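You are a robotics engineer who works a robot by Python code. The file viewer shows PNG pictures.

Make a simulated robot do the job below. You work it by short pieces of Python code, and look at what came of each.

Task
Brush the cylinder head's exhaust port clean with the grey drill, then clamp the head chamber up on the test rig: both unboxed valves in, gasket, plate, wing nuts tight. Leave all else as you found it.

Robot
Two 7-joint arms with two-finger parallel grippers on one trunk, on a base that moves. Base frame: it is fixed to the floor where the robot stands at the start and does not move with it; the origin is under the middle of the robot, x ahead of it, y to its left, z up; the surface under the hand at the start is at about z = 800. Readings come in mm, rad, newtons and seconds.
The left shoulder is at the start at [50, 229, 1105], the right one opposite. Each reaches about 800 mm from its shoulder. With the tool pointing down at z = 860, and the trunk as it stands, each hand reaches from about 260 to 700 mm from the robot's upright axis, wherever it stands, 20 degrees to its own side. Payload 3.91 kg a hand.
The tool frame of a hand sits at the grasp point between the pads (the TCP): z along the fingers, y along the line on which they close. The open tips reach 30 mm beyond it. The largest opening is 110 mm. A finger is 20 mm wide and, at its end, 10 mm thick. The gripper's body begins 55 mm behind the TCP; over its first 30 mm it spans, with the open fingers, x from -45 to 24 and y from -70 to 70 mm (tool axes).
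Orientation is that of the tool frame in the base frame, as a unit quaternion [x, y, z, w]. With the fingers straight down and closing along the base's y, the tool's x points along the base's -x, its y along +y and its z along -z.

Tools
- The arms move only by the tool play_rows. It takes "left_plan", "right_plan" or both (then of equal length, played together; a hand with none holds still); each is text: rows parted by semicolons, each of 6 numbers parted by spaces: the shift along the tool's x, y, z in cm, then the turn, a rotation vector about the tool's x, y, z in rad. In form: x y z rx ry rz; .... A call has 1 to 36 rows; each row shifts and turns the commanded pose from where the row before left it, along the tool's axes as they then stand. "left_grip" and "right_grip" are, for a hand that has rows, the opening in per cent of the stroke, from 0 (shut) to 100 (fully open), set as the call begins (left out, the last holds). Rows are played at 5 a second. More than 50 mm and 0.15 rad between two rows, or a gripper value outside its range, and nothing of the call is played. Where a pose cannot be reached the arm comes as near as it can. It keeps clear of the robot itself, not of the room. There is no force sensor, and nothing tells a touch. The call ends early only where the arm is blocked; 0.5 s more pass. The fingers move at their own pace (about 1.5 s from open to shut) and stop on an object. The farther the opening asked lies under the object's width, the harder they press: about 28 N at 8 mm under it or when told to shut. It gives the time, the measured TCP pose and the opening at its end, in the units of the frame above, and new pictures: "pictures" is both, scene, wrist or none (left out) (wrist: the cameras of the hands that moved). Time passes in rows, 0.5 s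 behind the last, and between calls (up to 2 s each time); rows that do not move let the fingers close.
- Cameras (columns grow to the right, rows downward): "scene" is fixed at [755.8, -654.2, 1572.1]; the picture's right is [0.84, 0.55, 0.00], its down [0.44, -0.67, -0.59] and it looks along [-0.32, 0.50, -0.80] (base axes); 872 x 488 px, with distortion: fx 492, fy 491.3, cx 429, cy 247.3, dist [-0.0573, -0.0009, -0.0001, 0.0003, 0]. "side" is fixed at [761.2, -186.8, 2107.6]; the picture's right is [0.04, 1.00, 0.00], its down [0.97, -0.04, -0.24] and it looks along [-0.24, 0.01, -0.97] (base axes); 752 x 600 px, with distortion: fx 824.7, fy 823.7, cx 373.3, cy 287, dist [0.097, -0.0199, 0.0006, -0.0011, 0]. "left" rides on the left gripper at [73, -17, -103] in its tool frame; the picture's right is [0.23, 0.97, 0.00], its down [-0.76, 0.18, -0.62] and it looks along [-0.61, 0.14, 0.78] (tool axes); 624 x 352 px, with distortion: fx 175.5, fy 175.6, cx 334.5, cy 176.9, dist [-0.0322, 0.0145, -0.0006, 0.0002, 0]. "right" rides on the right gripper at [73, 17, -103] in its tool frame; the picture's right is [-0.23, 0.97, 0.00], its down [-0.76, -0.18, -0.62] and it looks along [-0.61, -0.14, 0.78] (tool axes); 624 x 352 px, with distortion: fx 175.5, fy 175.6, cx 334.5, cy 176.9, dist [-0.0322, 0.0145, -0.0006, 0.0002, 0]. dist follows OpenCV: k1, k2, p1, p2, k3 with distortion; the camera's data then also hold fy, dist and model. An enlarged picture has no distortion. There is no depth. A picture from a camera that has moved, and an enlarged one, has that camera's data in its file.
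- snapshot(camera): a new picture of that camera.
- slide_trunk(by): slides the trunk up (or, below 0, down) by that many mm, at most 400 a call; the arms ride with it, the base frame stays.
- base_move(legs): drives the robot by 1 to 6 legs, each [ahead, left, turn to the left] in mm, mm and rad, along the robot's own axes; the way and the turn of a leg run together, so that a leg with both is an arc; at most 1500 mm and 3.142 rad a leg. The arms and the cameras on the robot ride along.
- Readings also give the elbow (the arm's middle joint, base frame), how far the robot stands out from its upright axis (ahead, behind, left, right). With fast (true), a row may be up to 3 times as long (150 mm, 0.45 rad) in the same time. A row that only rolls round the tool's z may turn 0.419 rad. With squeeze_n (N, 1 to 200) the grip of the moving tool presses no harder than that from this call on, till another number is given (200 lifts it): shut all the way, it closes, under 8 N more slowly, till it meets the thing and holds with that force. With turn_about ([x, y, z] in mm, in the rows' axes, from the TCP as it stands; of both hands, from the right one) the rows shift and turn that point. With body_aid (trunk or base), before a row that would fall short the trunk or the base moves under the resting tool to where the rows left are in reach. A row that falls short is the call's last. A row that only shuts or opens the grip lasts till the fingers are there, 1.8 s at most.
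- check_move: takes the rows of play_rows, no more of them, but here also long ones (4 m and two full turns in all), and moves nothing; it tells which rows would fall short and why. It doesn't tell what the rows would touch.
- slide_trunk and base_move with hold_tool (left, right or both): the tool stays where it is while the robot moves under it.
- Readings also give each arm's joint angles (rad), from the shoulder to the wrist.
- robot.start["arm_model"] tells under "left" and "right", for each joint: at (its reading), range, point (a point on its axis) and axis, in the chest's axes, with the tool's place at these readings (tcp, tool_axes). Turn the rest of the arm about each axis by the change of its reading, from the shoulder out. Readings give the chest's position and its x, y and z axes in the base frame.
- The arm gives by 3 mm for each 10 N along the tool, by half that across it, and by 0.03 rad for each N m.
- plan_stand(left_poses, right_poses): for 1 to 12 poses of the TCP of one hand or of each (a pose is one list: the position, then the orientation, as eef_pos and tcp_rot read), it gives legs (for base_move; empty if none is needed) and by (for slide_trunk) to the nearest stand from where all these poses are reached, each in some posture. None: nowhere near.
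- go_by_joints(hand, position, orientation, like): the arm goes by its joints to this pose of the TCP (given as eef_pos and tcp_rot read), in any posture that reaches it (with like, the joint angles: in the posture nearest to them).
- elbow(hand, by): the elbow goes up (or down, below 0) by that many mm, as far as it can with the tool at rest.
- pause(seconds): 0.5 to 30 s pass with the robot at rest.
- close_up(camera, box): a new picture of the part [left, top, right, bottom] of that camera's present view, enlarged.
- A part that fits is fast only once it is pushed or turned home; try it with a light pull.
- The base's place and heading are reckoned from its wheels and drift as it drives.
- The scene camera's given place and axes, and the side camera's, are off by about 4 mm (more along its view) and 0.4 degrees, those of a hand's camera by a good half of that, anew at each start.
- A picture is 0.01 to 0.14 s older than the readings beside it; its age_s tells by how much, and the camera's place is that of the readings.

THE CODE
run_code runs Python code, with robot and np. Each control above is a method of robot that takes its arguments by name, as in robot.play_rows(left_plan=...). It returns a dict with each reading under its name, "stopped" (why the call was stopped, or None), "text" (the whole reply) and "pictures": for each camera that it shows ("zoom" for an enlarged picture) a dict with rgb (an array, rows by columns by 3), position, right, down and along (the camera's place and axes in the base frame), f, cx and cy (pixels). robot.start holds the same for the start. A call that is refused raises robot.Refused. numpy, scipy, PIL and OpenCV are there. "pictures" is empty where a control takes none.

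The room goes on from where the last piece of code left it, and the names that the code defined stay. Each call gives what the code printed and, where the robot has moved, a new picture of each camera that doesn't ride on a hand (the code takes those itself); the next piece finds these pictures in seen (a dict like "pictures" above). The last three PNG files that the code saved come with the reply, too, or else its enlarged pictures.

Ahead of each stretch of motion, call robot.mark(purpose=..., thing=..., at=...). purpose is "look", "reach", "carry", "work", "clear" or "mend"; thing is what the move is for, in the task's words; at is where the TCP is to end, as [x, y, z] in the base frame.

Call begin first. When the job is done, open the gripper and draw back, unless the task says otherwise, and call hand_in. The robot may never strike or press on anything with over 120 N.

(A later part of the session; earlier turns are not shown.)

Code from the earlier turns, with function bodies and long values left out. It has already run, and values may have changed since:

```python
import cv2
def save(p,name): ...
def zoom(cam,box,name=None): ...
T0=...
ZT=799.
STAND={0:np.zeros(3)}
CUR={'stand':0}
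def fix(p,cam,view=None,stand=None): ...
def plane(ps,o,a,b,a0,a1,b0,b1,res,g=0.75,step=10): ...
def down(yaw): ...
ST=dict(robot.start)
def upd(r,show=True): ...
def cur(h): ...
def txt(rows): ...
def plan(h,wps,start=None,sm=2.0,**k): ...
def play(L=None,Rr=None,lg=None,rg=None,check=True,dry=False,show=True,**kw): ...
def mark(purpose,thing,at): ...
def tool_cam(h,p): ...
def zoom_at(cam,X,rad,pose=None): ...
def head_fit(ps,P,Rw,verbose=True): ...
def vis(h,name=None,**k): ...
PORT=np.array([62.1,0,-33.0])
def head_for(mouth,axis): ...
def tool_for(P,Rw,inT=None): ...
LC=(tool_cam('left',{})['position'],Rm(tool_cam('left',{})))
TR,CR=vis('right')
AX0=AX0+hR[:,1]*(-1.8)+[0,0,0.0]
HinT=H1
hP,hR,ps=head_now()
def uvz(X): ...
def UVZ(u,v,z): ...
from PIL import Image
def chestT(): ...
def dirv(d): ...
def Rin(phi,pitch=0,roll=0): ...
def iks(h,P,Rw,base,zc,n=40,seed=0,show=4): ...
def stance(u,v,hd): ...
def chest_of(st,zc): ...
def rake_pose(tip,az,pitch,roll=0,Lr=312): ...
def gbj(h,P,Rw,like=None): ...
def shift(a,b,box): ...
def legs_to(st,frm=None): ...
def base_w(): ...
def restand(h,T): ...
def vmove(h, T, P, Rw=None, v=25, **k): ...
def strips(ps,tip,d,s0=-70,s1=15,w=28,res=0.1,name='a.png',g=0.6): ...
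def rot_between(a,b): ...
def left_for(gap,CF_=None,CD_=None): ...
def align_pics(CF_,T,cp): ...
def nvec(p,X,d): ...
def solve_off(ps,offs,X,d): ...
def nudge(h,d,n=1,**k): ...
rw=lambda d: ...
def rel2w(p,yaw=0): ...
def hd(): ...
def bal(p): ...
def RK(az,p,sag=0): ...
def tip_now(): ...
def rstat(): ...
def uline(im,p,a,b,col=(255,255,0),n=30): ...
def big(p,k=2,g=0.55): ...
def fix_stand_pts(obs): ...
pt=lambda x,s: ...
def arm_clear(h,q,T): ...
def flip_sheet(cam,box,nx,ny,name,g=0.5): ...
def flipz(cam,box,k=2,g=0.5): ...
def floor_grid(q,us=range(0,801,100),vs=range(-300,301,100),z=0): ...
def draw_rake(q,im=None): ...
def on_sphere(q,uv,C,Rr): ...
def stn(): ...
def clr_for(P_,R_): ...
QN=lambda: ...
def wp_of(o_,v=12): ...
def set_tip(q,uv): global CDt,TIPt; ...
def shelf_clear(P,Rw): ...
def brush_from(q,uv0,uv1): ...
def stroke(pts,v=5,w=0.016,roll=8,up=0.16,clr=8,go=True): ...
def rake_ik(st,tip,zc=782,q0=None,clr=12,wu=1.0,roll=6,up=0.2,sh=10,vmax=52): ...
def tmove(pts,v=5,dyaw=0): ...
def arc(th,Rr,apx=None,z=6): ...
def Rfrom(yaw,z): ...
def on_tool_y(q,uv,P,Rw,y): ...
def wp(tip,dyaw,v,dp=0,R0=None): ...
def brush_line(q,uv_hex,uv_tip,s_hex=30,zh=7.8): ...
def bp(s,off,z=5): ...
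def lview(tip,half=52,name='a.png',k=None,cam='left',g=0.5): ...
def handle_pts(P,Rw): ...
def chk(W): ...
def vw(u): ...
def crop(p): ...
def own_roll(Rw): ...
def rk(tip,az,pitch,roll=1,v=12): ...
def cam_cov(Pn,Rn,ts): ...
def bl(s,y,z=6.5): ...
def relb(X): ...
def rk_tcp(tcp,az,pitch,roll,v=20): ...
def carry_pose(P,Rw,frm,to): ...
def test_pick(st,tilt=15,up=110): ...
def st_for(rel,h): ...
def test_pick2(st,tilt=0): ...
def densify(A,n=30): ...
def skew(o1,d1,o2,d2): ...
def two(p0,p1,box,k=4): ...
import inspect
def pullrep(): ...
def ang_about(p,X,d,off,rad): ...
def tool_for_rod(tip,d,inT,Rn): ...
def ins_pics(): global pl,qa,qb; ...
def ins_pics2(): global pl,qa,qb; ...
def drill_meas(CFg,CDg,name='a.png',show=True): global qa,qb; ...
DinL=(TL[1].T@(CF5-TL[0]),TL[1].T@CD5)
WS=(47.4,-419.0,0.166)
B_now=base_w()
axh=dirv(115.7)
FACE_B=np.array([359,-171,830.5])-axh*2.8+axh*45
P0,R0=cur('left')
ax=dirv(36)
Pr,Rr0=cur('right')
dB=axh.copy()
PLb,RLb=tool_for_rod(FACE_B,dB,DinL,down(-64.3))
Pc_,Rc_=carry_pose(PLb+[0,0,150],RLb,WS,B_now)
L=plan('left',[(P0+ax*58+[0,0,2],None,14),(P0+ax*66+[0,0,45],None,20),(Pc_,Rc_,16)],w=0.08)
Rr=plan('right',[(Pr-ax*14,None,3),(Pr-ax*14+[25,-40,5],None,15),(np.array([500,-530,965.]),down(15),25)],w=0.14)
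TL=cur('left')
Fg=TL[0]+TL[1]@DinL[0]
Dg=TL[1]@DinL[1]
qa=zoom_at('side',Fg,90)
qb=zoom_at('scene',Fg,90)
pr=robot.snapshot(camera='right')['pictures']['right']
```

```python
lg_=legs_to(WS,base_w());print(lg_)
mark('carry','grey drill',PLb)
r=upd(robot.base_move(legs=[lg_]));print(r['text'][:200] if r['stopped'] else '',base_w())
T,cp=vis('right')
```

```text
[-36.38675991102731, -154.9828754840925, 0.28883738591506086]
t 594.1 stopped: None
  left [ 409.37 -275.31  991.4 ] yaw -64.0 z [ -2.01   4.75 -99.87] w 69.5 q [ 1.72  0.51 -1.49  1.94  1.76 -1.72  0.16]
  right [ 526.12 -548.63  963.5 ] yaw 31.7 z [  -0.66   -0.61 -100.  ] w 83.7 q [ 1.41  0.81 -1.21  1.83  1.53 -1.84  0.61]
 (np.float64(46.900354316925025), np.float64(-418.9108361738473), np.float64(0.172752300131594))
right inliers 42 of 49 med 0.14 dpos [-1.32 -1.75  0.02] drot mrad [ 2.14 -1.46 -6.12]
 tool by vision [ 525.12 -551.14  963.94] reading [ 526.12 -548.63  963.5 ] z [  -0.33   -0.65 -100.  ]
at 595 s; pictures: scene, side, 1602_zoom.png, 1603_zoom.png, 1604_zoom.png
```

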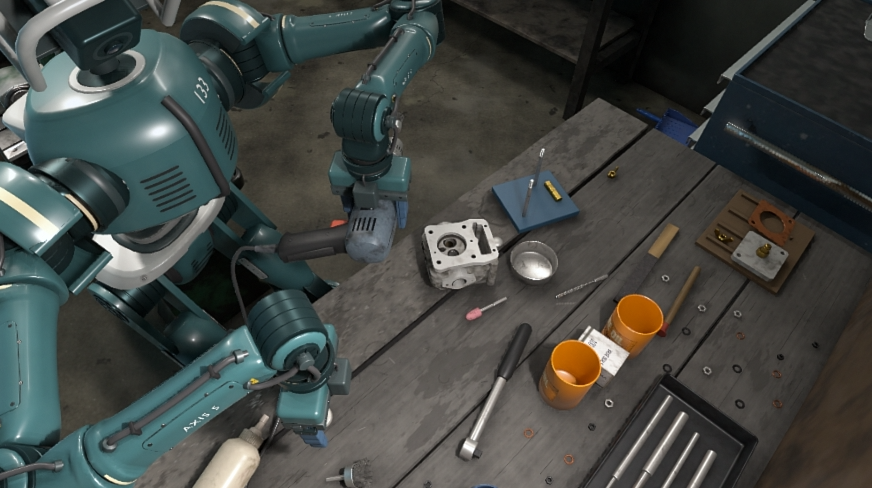

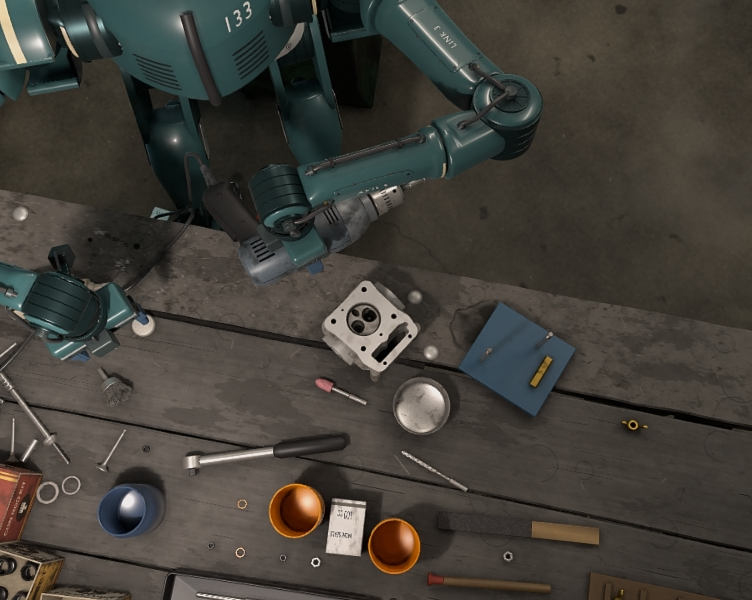

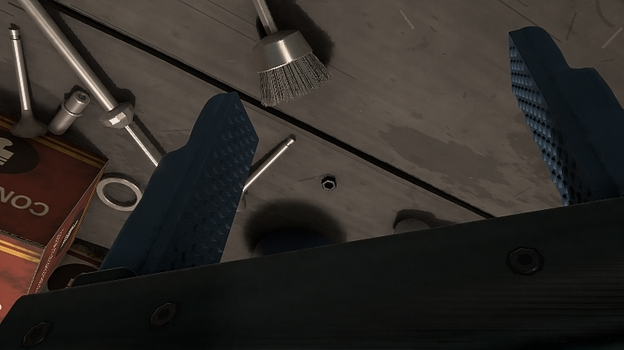

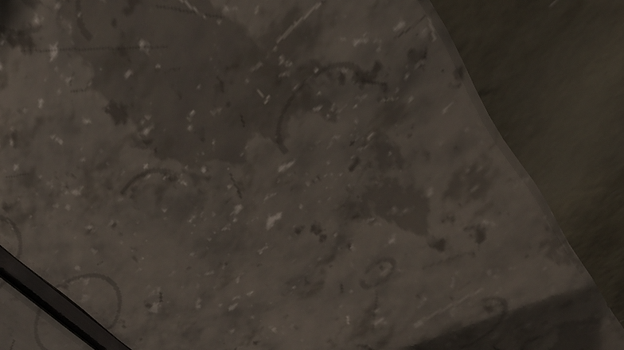

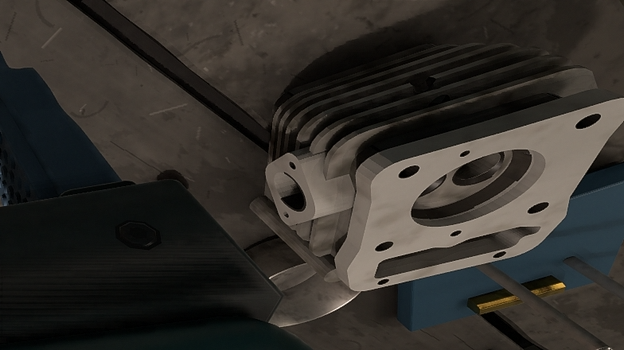

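```python
STAND[5]=STAND[4].copy();CUR['stand']=5;restand('right',T)
hd_=dirv(205.7)
FACE_H=np.array([359,-171,830.5])-axh*2.8
for nm,F in(('home',FACE_H),('fed',FACE_B)):
    print(nm,'face',uvz(F).round(),'com',uvz(F-axh*156+hd_*15).round(),'axis@-75',uvz(F-axh*75).round(),'axis@-120',uvz(F-axh*120).round(),'rear',uvz(F-axh*240).round(),'handle mid',uvz(F-axh*215+hd_*70).round(),'handle end',uvz(F-axh*222+hd_*130).round(),'tip',uvz(F+axh*77).round())
print('TR',uvz(TR[0]),(TR[0]-FACE_B)@axh,(TR[0]-FACE_B)@hd_)
print('AX0',uvz(AX0),(AX0-FACE_B)@axh,(AX0-FACE_B)@hd_)
ts=[fix(t,'side') for t in T0['side']]
Image.fromarray(plane(ts,[0,0,ZT+30],[1,0,0],[0,1,0],230,530,-480,-60,0.4,g=0.6,step=20)).save('a.png')
```

```text
stand [ 0.81  3.88 11.64] base (np.float64(46.64767376850124), np.float64(-418.7054833508344), np.float64(0.16707311573120184))
home face [-171. -263.  830.] com [ -86. -394.  830.] axis@-75 [-124. -322.  830.] axis@-120 [ -96. -357.  830.] rear [ -21. -451.  830.] handle mid [ -92. -475.  830.] handle end [-134. -518.  830.] tip [-219. -203.  830.]
fed face [-199. -228.  830.] com [-114. -359.  830.] axis@-75 [-153. -287.  830.] axis@-120 [-124. -322.  830.] rear [ -50. -415.  830.] handle mid [-120. -440.  830.] handle end [-162. -483.  830.] tip [-247. -168.  830.]
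TR [-112.04 -429.93  837.35] -212.2512302526224 57.86472838373372
AX0 [-232.13 -174.04  830.58] 62.62671459958065 -8.029308094506753
at 595 s; pictures: a.png
```

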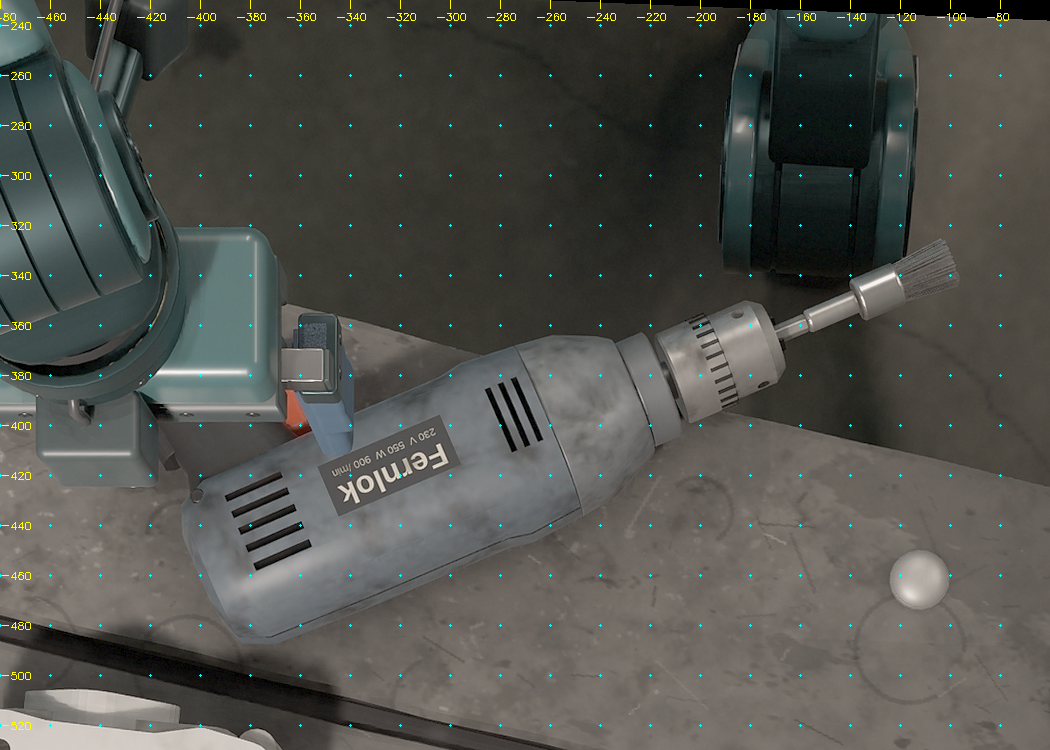

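```python
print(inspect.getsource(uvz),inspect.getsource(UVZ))
TL=cur('left')
L=plan('left',[(PLb+[0,0,30],RLb,30),(PLb+[0,0,6],RLb,10),(PLb+[0,0,-3],RLb,4)])
mark('carry','grey drill',PLb)
r=play(L)
qa=zoom_at('side',FACE_B,90);qb=zoom_at('scene',FACE_B,90)
strips([qa,qb],FACE_B,axh,-70,90,30,0.14,'a.png')
pr=robot.snapshot(camera='right')['pictures']['right'];save(big(pr,2,0.6),'c.png')
```

```text
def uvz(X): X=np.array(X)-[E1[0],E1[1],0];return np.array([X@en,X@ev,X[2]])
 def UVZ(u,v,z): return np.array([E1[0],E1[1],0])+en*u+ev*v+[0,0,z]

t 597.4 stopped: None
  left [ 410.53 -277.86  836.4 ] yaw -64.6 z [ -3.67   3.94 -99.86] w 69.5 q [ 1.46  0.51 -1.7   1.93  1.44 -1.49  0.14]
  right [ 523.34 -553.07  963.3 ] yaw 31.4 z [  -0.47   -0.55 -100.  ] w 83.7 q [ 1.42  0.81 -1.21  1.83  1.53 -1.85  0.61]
at 597 s; pictures: scene, side, a.png, c.png
```

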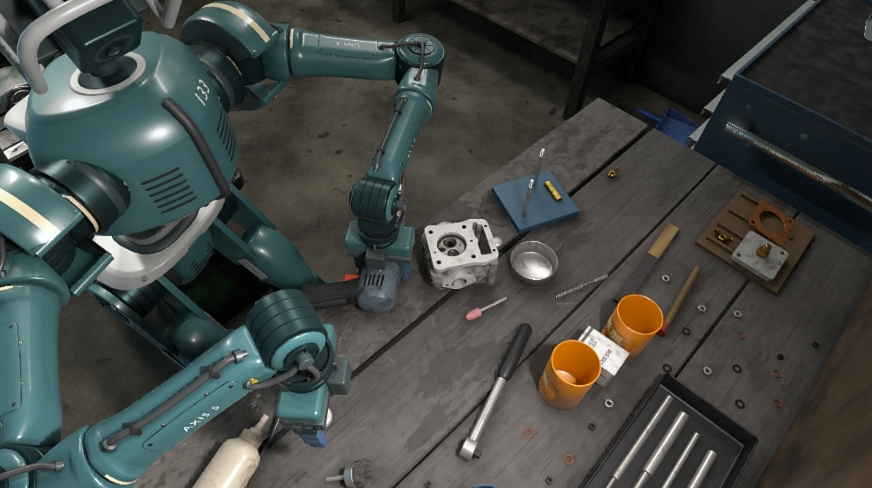

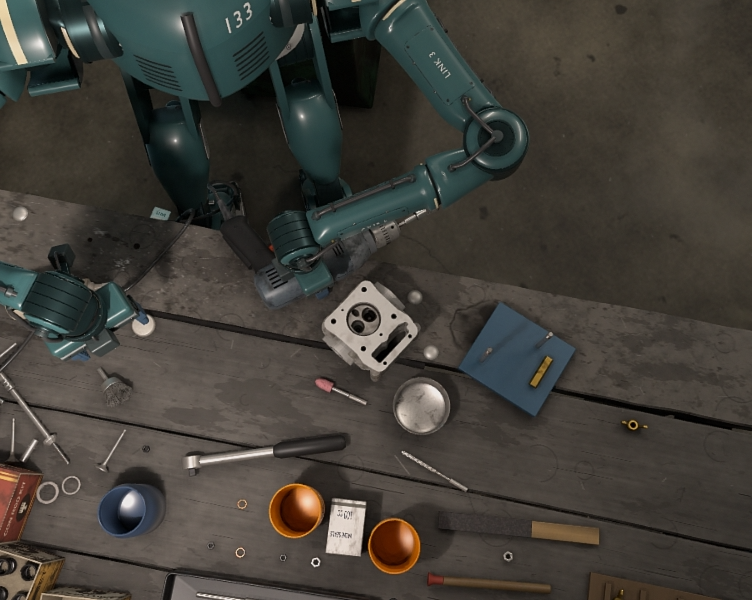

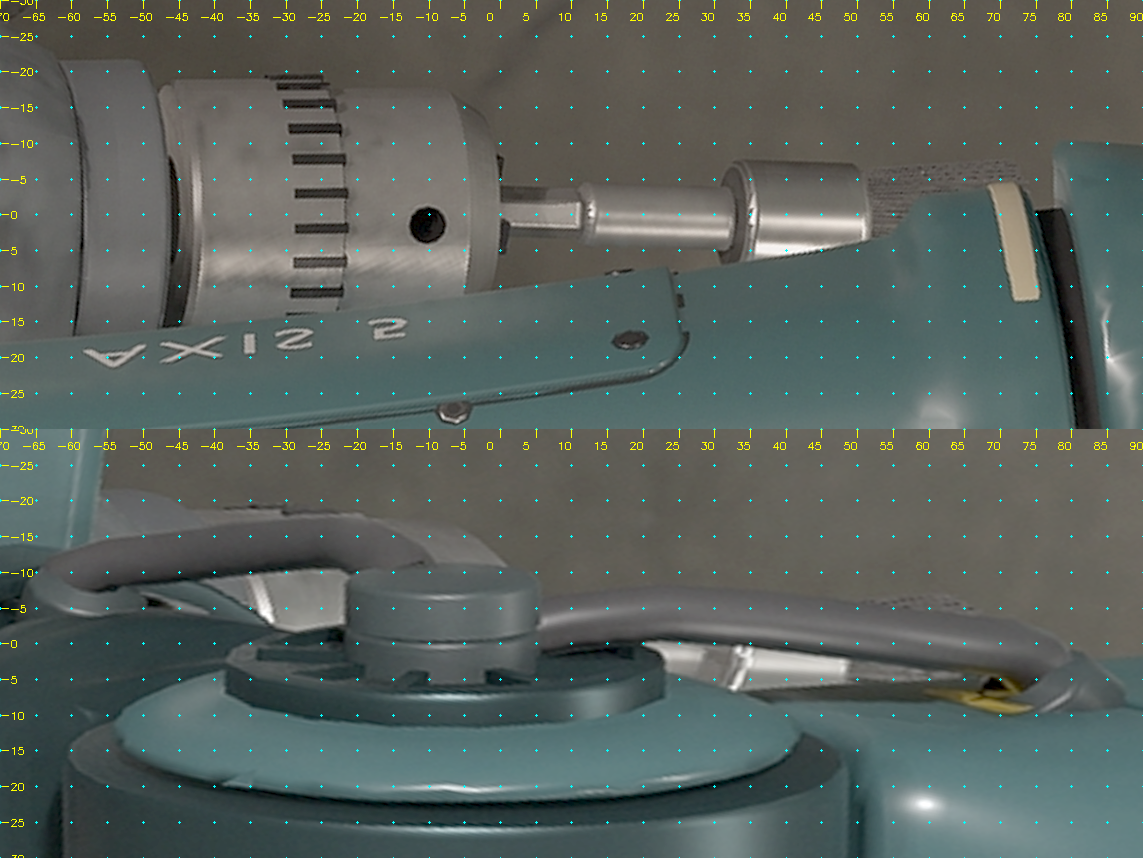

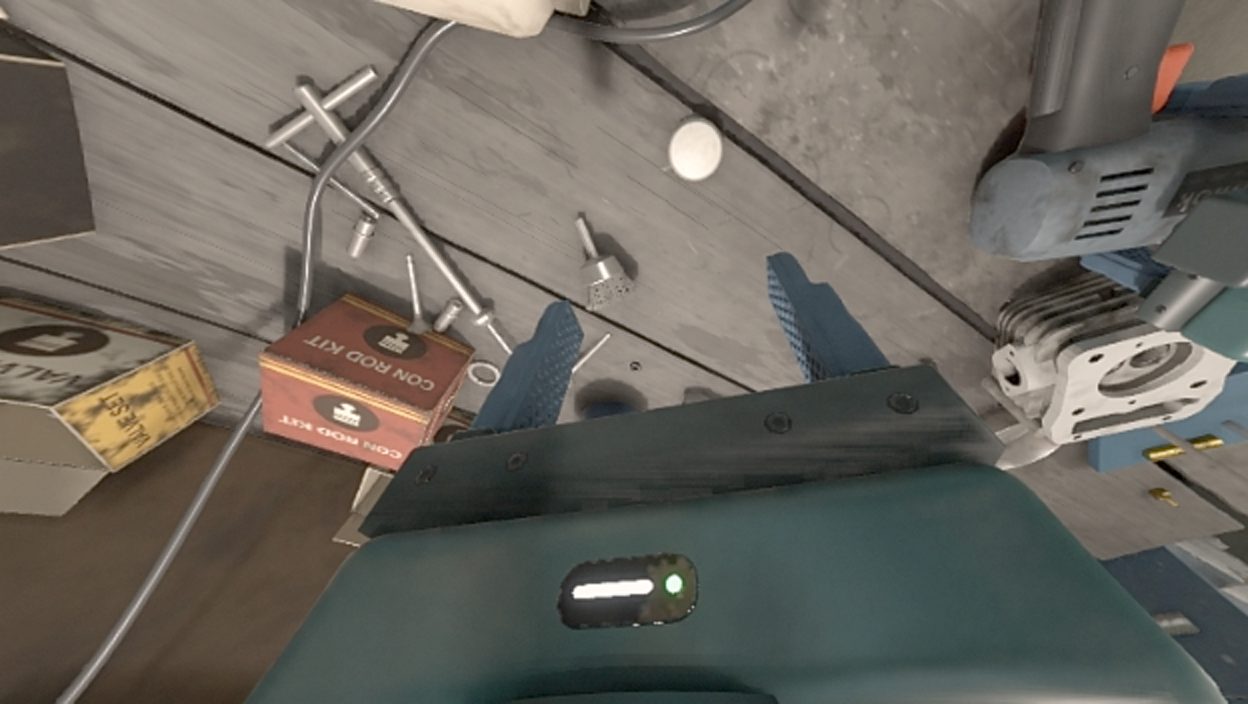

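```python
E1=np.array([396.,-131.,0]);print(uvz(FACE_B),uvz([81,-263.4,0]))
P0,R0=cur('left');P0=P0-[0,0,0]
GH=hP+hR@[0,0.3,0]+[0,0,3.5];RGH=down(-45.3)
mark('reach','cylinder head',GH)
r=play([np.zeros(6)]*2,lg=84,check=False,show=False)
L=plan('left',[(P0+[0,0,75],down(-64),25),(P0+[10,10,125],None,35),(GH+[0,0,75],RGH,35),(GH+[0,0,48],RGH,20)])
GRr=FACE_B-axh*212.3+hd_*57.9;GRr[2]=837.3;RGR=down(32.3+3.0*0)
Rr=plan('right',[(GRr+[15,-60,135],RGR,35),(GRr+[0,0,85],RGR,25)],delay=3)
print(len(L),len(Rr))
r=play(L[:3],Rr[:3],check=False,show=False)
r=play(L[3:],Rr[3:],lg=102.5)
TLv,cpl=vis('left');TRv,cpr=vis('right')
ph=[zoom_at('left',hP+hR@[0,15,0],75,cpl)]
hP2,hR2=head_fit(ph,hP,hR)
save(big(ph[0],2,0.7),'a.png')
pr=zoom_at('right',GRr,75,cpr);save(big(pr,2,0.7),'b.png')
```

```text
[-53.46 -14.29 830.5 ] [-277.42 -199.48    0.  ]
12 14
t 603.2 stopped: None
  left [ 504.36 -193.86  928.7 ] yaw -45.2 z [  -0.29    0.34 -100.  ] w 102.5 q [ 1.58  0.61 -1.55  1.63  1.58 -1.6   0.06]
  right [ 383.45 -347.98  923.5 ] yaw 32.5 z [  -0.33   -0.31 -100.  ] w 83.7 q [ 1.48  0.24 -1.47  1.92  1.51 -1.67  1.27]
left inliers 60 of 71 med 0.10 dpos [ 0.14  1.29 -0.14] drot mrad [ 1.42  0.   -0.48]
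 tool by vision [ 504.62 -193.84  929.99] reading [ 504.36 -193.86  928.7 ] z [  -0.19    0.13 -100.  ]
right inliers 41 of 50 med 0.10 dpos [ 0.52 -0.29  0.74] drot mrad [ 0.1  -0.67 -1.06]
 tool by vision [ 383.58 -347.11  922.64] reading [ 383.45 -347.98  923.5 ] z [  -0.1    -0.14 -100.  ]
head [ 503.15 -194.74  876.82] [-45.11   0.14  -0.05] [(0, 'h1', np.float64(0.04)), (0, 'h2', np.float64(0.01)), (0, 'h3', np.float64(0.01)), (0, 'h4', np.float64(0.04)), (0, 's1', np.float64(0.02)), (0, 's3', np.float64(0.01)), (0, 's4', np.float64(0.01))]
at 603 s; pictures: scene, side, a.png, b.png
```

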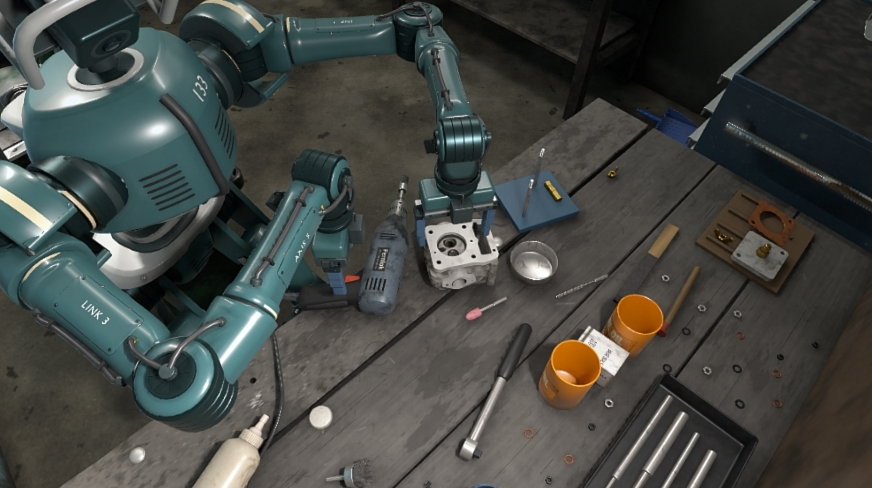

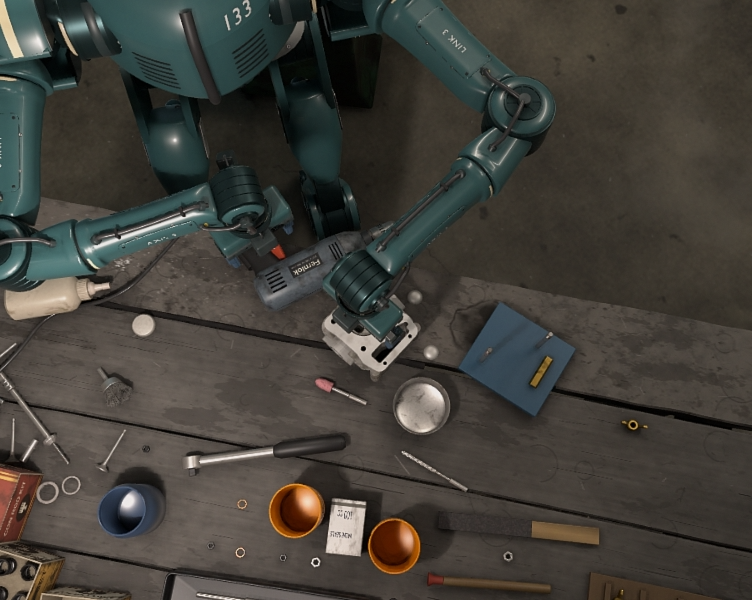

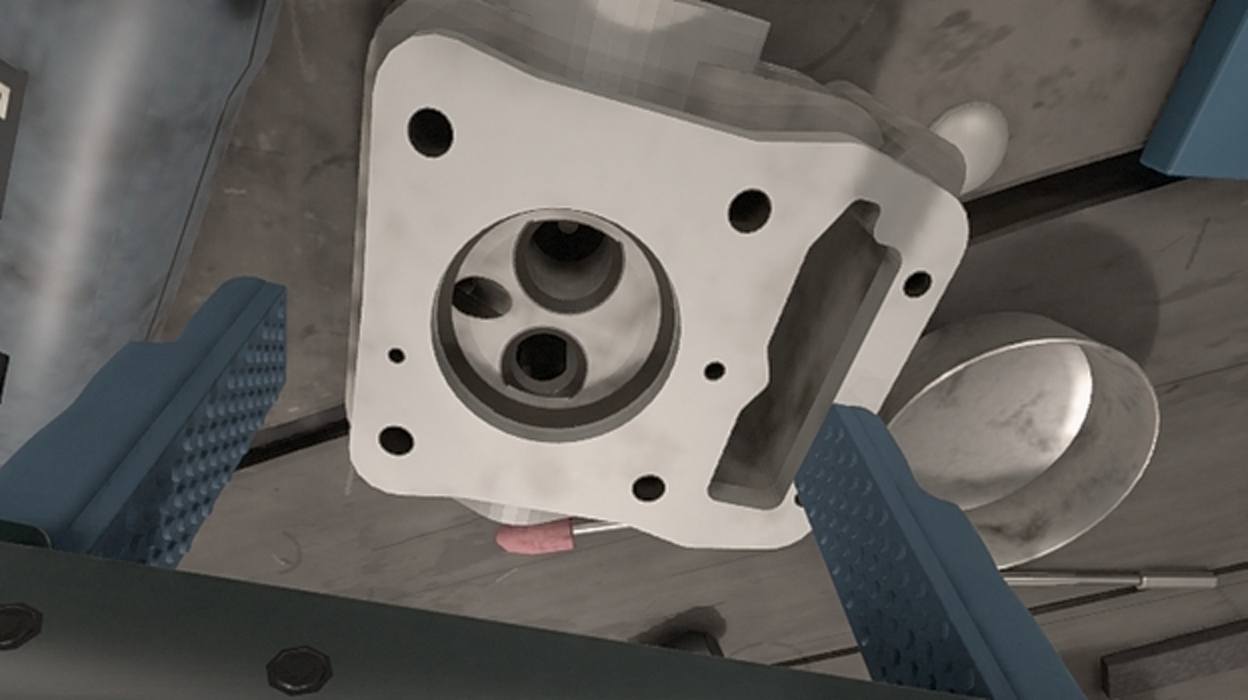

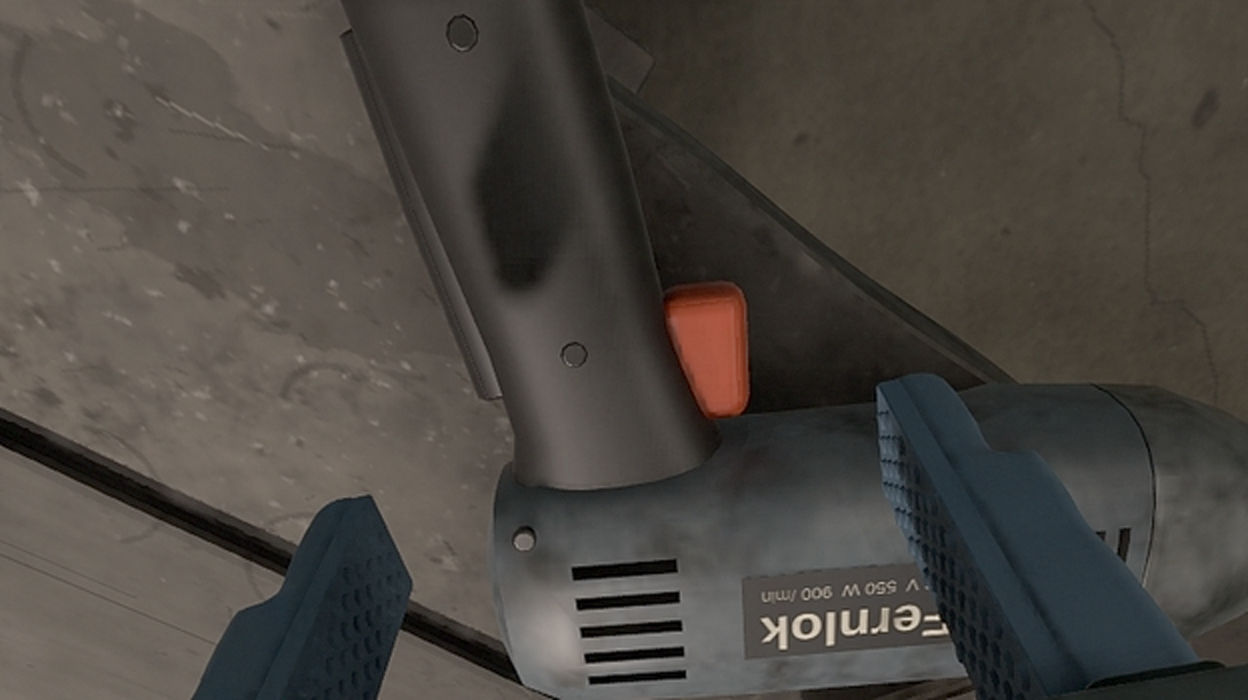

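```python
hP,hR=hP2,hR2
qa=zoom_at('side',FACE_B-axh*130,130);qb=zoom_at('scene',FACE_B-axh*10,100)
pr2=zoom_at('right',FACE_B-axh*170+hd_*30,125,cpr)
im=plane([pr2],[FACE_B[0],FACE_B[1],824],-hd_,axh,-140,50,-280,-90,0.2,g=0.5,step=10)
def px_(X): return (int(((X-FACE_B)@axh+280)/0.2),int(((X-FACE_B)@(-hd_)+140)/0.2))
GRr=FACE_B-axh*213+hd_*55;GRr[2]=837.3;RGR=down(35.0)
for op in(84,57):
    for sg in(1,-1):
        c=GRr+RGR[:,1]*sg*op/2;cv2.line(im,px_(c+RGR[:,0]*10),px_(c-RGR[:,0]*10),(0,255,0),1)
Image.fromarray(im).save('a.png')
pr3=zoom_at('right',FACE_B+axh*20,70,cpr)
strips([qb,pr3],FACE_B,axh,-70,90,28,0.14,'b.png')
```

```text
at 603 s; pictures: a.png, b.png
```

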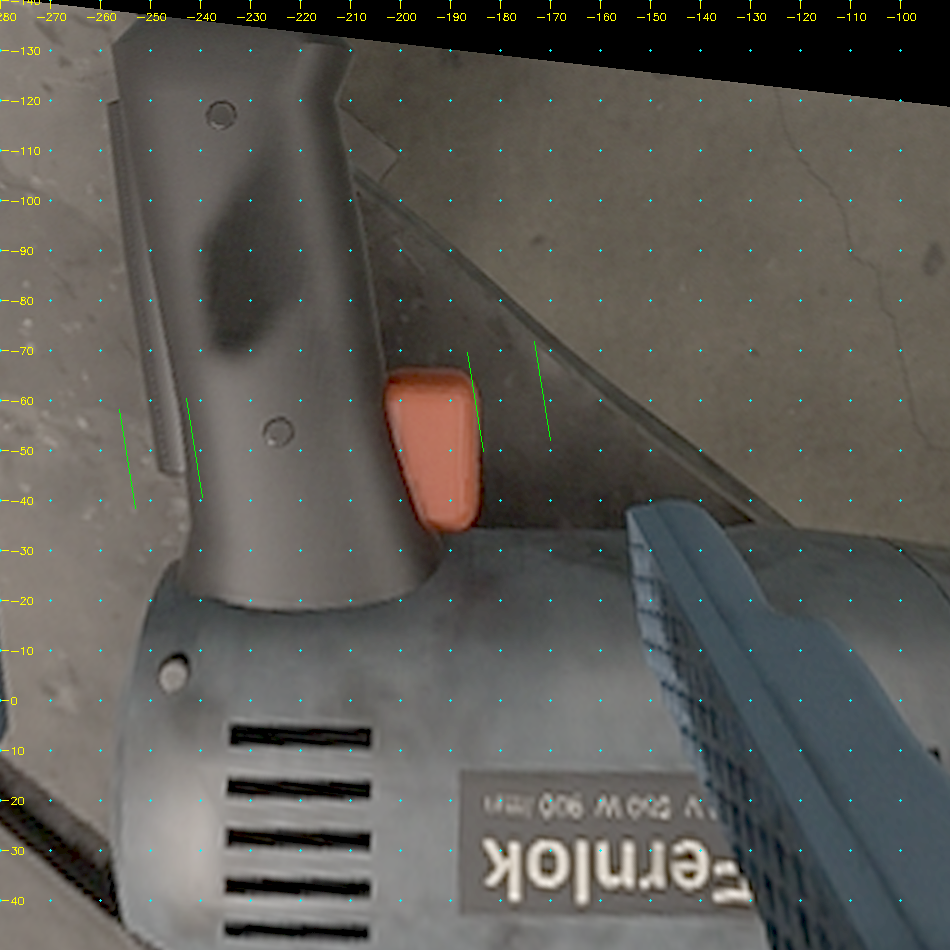

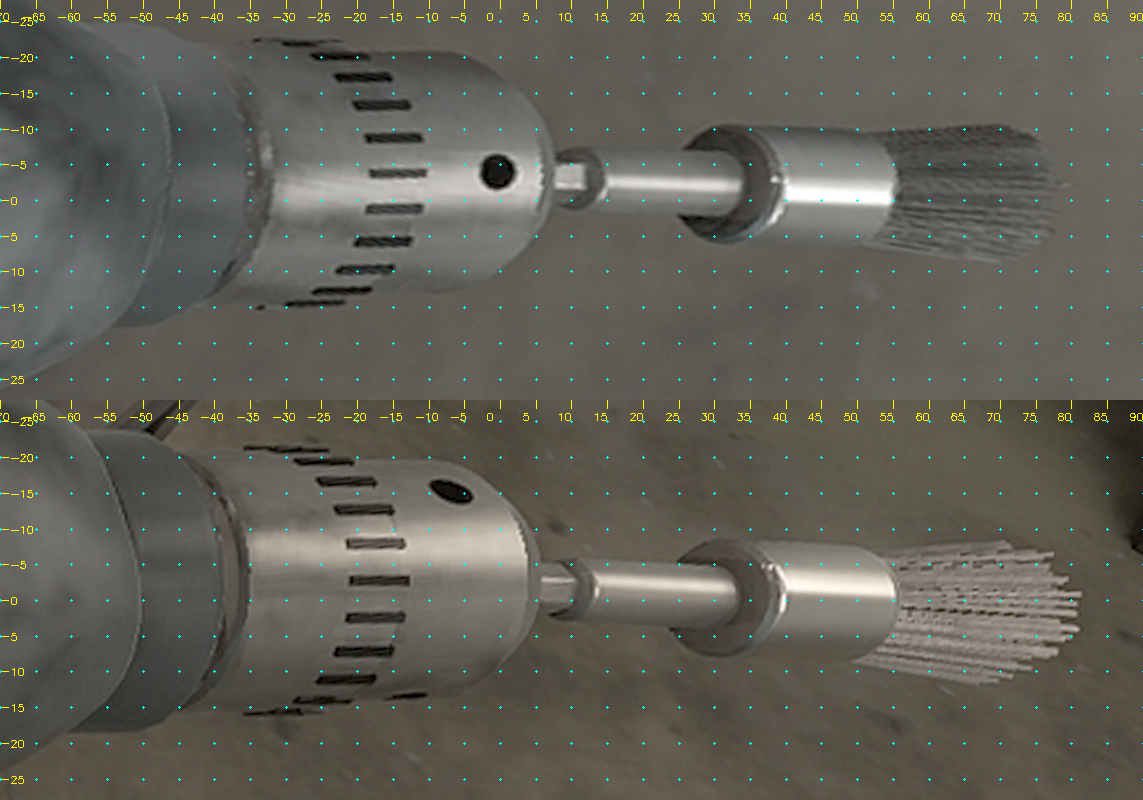

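```python
GRr=FACE_B-axh*215.8+hd_*54.5;GRr[2]=837.3;RGR=down(34.8)
GH=hP+hR@[0,0.3,0]+[0,0,3.5];RGH=down(-45.1)
L=plan('left',[(GH+[0,0,34],RGH,10),(GH,RGH,9)],start=TLv)
Rr=plan('right',[(GRr+[0,0,45],RGR,18),(GRr,RGR,12)],start=TRv)
mark('reach','cylinder head and grey drill',GH)
r=play(L,Rr,rg=80)
TLv,cpl=vis('left');TRv,cpr=vis('right')
ph=[zoom_at('left',hP+hR@[0,15,0],75,cpl)]
save(big(ph[0],2,0.7),'a.png')
pr=zoom_at('right',GRr,60,cpr);save(big(pr,2,0.7),'b.png')
print(hR.T@(TLv[0]-GH),TRv[0]-GRr)
```

```text
t 605.1 stopped: None
  left [ 503.38 -195.67  878.7 ] yaw -45.2 z [  -0.29    0.34 -100.  ] w 102.5 q [ 1.49  0.61 -1.59  1.63  1.5  -1.52  0.07]
  right [ 384.49 -351.37  838.5 ] yaw 34.4 z [  -0.32   -0.31 -100.  ] w 79.7 q [ 1.34  0.26 -1.6   1.89  1.33 -1.56  1.2 ]
left inliers 31 of 35 med 0.13 dpos [-0.23  2.18 -0.48] drot mrad [ 0.49 -1.04  1.36]
 tool by vision [ 502.67 -194.3   879.65] reading [ 503.38 -195.67  878.7 ] z [  -0.19    0.1  -100.  ]
right inliers 24 of 26 med 0.10 dpos [ 0.37 -0.01  1.38] drot mrad [-1.26  0.8  -0.2 ]
 tool by vision [ 385.2  -351.55  838.59] reading [ 384.49 -351.37  838.5 ] z [  -0.21   -0.16 -100.  ]
[-0.65 -0.33 -0.67] [ 0.02 -0.49  1.29]
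at 605 s; pictures: scene, side, a.png, b.png
```

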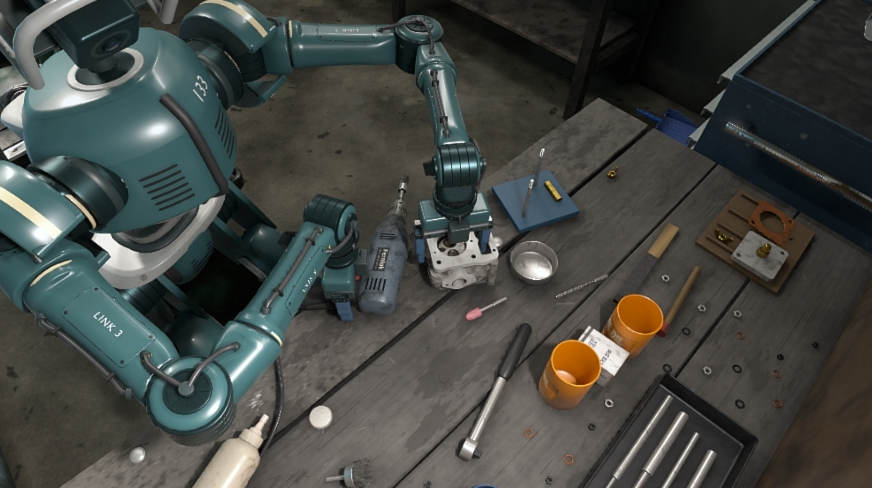

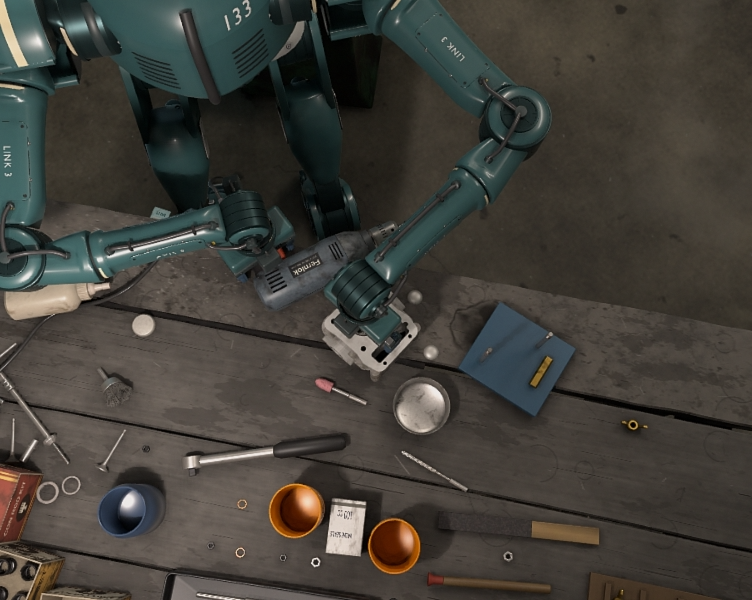

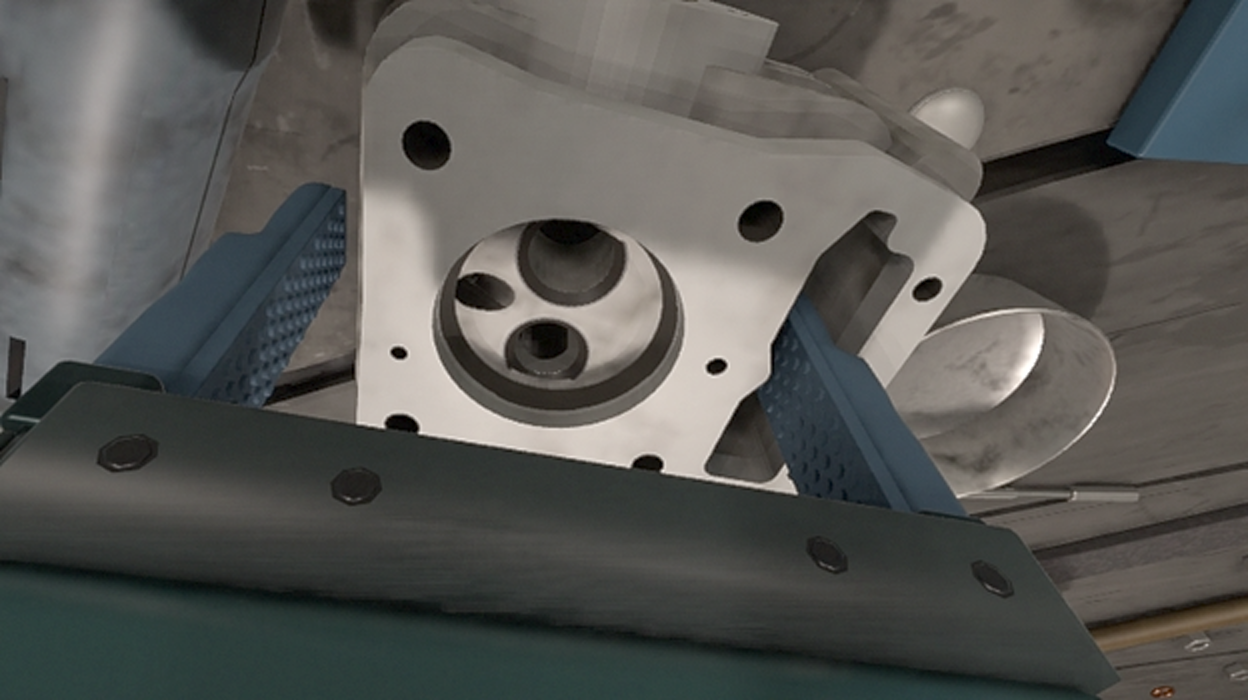

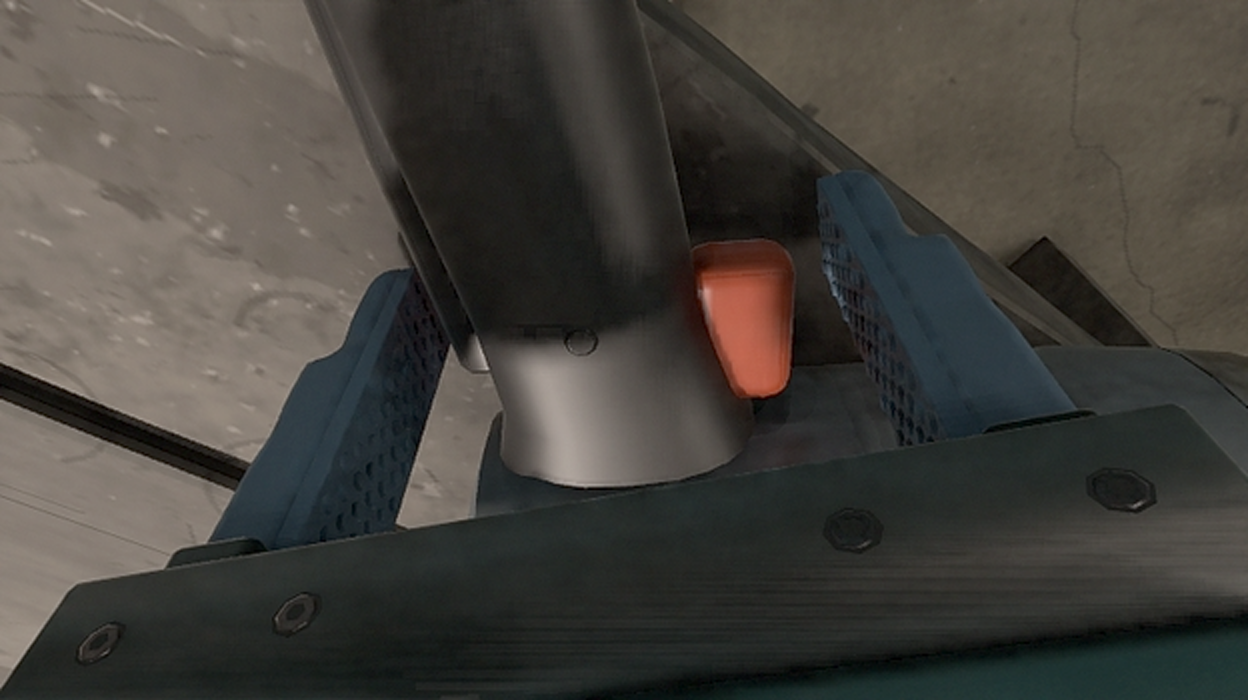

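```python
mark('work','grey drill',GRr)
r=play([np.zeros(6)],[np.zeros(6)],lg=0,rg=0,check=False,show=False);w1=(ST['left_gripper_width'],ST['right_gripper_width'])
r=play(None,[np.zeros(6)],rg=65,check=False);print(w1)
TRv,cpr=vis('right')
qb=zoom_at('scene',FACE_B-axh*0,95);pr3=zoom_at('right',FACE_B+axh*20,70,cpr);qa=zoom_at('side',FACE_B,90)
strips([qb,pr3,qa],FACE_B,axh,-70,90,24,0.14,'b.png')
```

```text
t 607.3 stopped: None
  left [ 503.48 -195.67  878.9 ] yaw -45.2 z [  -0.29    0.34 -100.  ] w 91.8 q [ 1.49  0.61 -1.59  1.63  1.5  -1.52  0.07]
  right [ 383.59 -351.28  837.2 ] yaw 34.7 z [   0.25   -0.13 -100.  ] w 65.8 q [ 1.33  0.26 -1.61  1.9   1.32 -1.55  1.21]
(91.8, 57.8)
right inliers 23 of 26 med 0.09 dpos [-0.48  0.05 -0.27] drot mrad [-1.04 -0.93  0.51]
 tool by vision [ 384.03 -351.28  837.61] reading [ 383.59 -351.28  837.2 ] z [   0.29   -0.09 -100.  ]
at 608 s; pictures: scene, side, b.png
```

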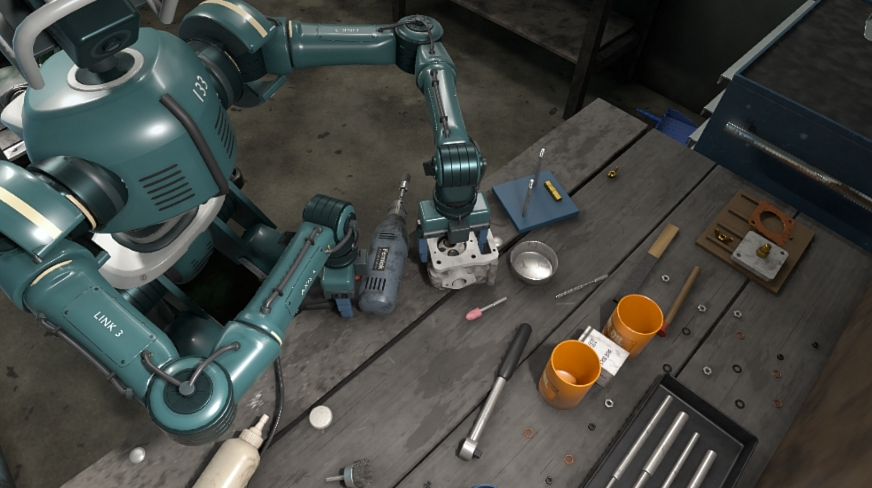

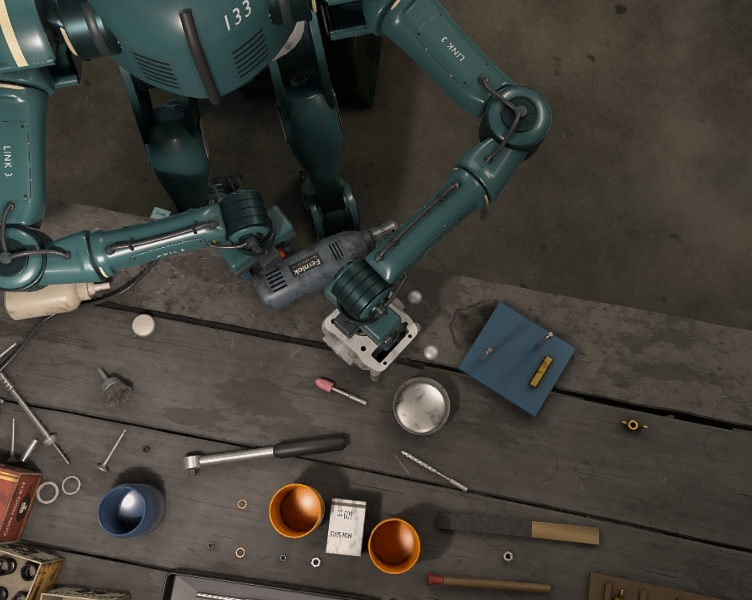

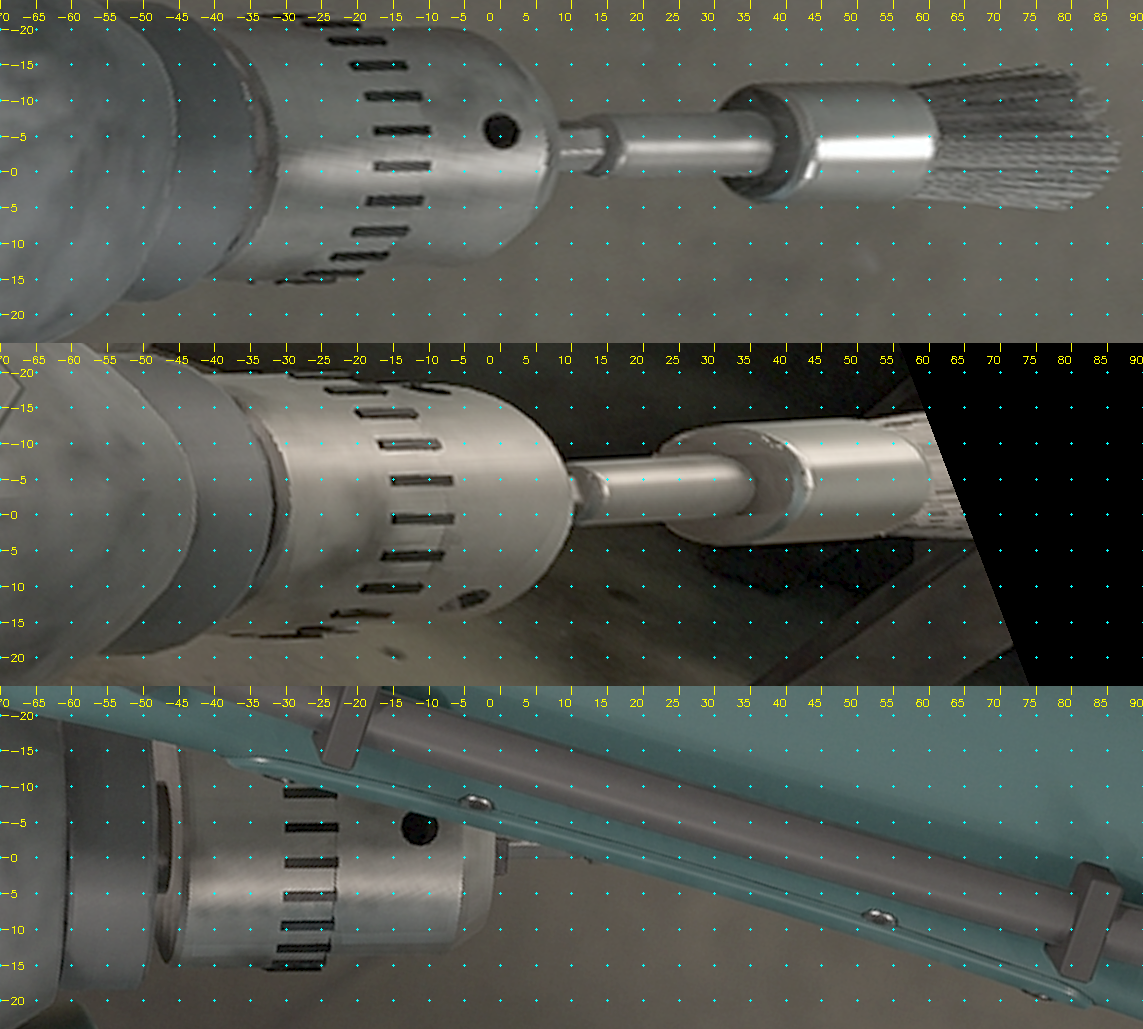

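```python
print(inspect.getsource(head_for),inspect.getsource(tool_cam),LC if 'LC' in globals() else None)
FC=FACE_B+solve_off([qb,pr3],[-3.6,-1.8],FACE_B,axh)-axh*2.5;AC=dirv(115.9);print(FC)
HinT0=(TLv[1].T@(hP-TLv[0]),TLv[1].T@hR);print(HinT0[0],HinT[0])
def head_at(D,ey=0,ez=0,ty=0,tz=0):
    x0=-AC;y0=np.cross([0,0,1.],x0);y0/=np.linalg.norm(y0);z0=np.cross(x0,y0)
    x=x0+np.tan(np.radians(ty))*y0+np.tan(np.radians(tz))*z0;x/=np.linalg.norm(x);y=np.cross(z0,x);y/=np.linalg.norm(y);Rh=np.c_[x,y,np.cross(x,y)]
    return FC+AC*76.5+ey*y0+ez*z0-Rh@(PORT-[D,0,0]),Rh
Ph,Rh=head_at(-22,0,3);Pt,Rt=tool_for(Ph,Rh);print(Ph,Pt)
P0,R0=cur('left')
L=plan('left',[(P0+[0,0,25],None,12),(P0+[-10,10,88],None,25),([400,-50,965],down(-55),30),(Pt+AC*25+[0,0,70],Rt,30),(Pt+AC*8+[0,0,15],Rt,18),(Pt,Rt,10)])
print(len(L))
mark('carry','cylinder head',Pt)
r=play(L)
```

```text
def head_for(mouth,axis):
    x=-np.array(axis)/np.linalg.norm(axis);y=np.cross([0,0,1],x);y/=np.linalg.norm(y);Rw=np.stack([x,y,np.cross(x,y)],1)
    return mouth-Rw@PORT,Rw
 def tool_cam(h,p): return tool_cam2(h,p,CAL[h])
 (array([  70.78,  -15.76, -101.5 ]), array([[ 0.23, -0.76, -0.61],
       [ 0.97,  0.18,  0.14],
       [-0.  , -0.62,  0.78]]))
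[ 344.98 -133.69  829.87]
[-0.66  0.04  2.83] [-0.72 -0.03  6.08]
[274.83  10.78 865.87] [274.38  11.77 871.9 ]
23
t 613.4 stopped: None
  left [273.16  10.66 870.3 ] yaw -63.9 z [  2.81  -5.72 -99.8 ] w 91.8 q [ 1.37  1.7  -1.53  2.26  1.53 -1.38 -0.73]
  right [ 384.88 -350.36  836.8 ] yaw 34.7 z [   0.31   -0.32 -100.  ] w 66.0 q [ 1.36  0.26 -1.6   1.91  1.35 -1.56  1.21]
at 613 s; pictures: scene, side
```

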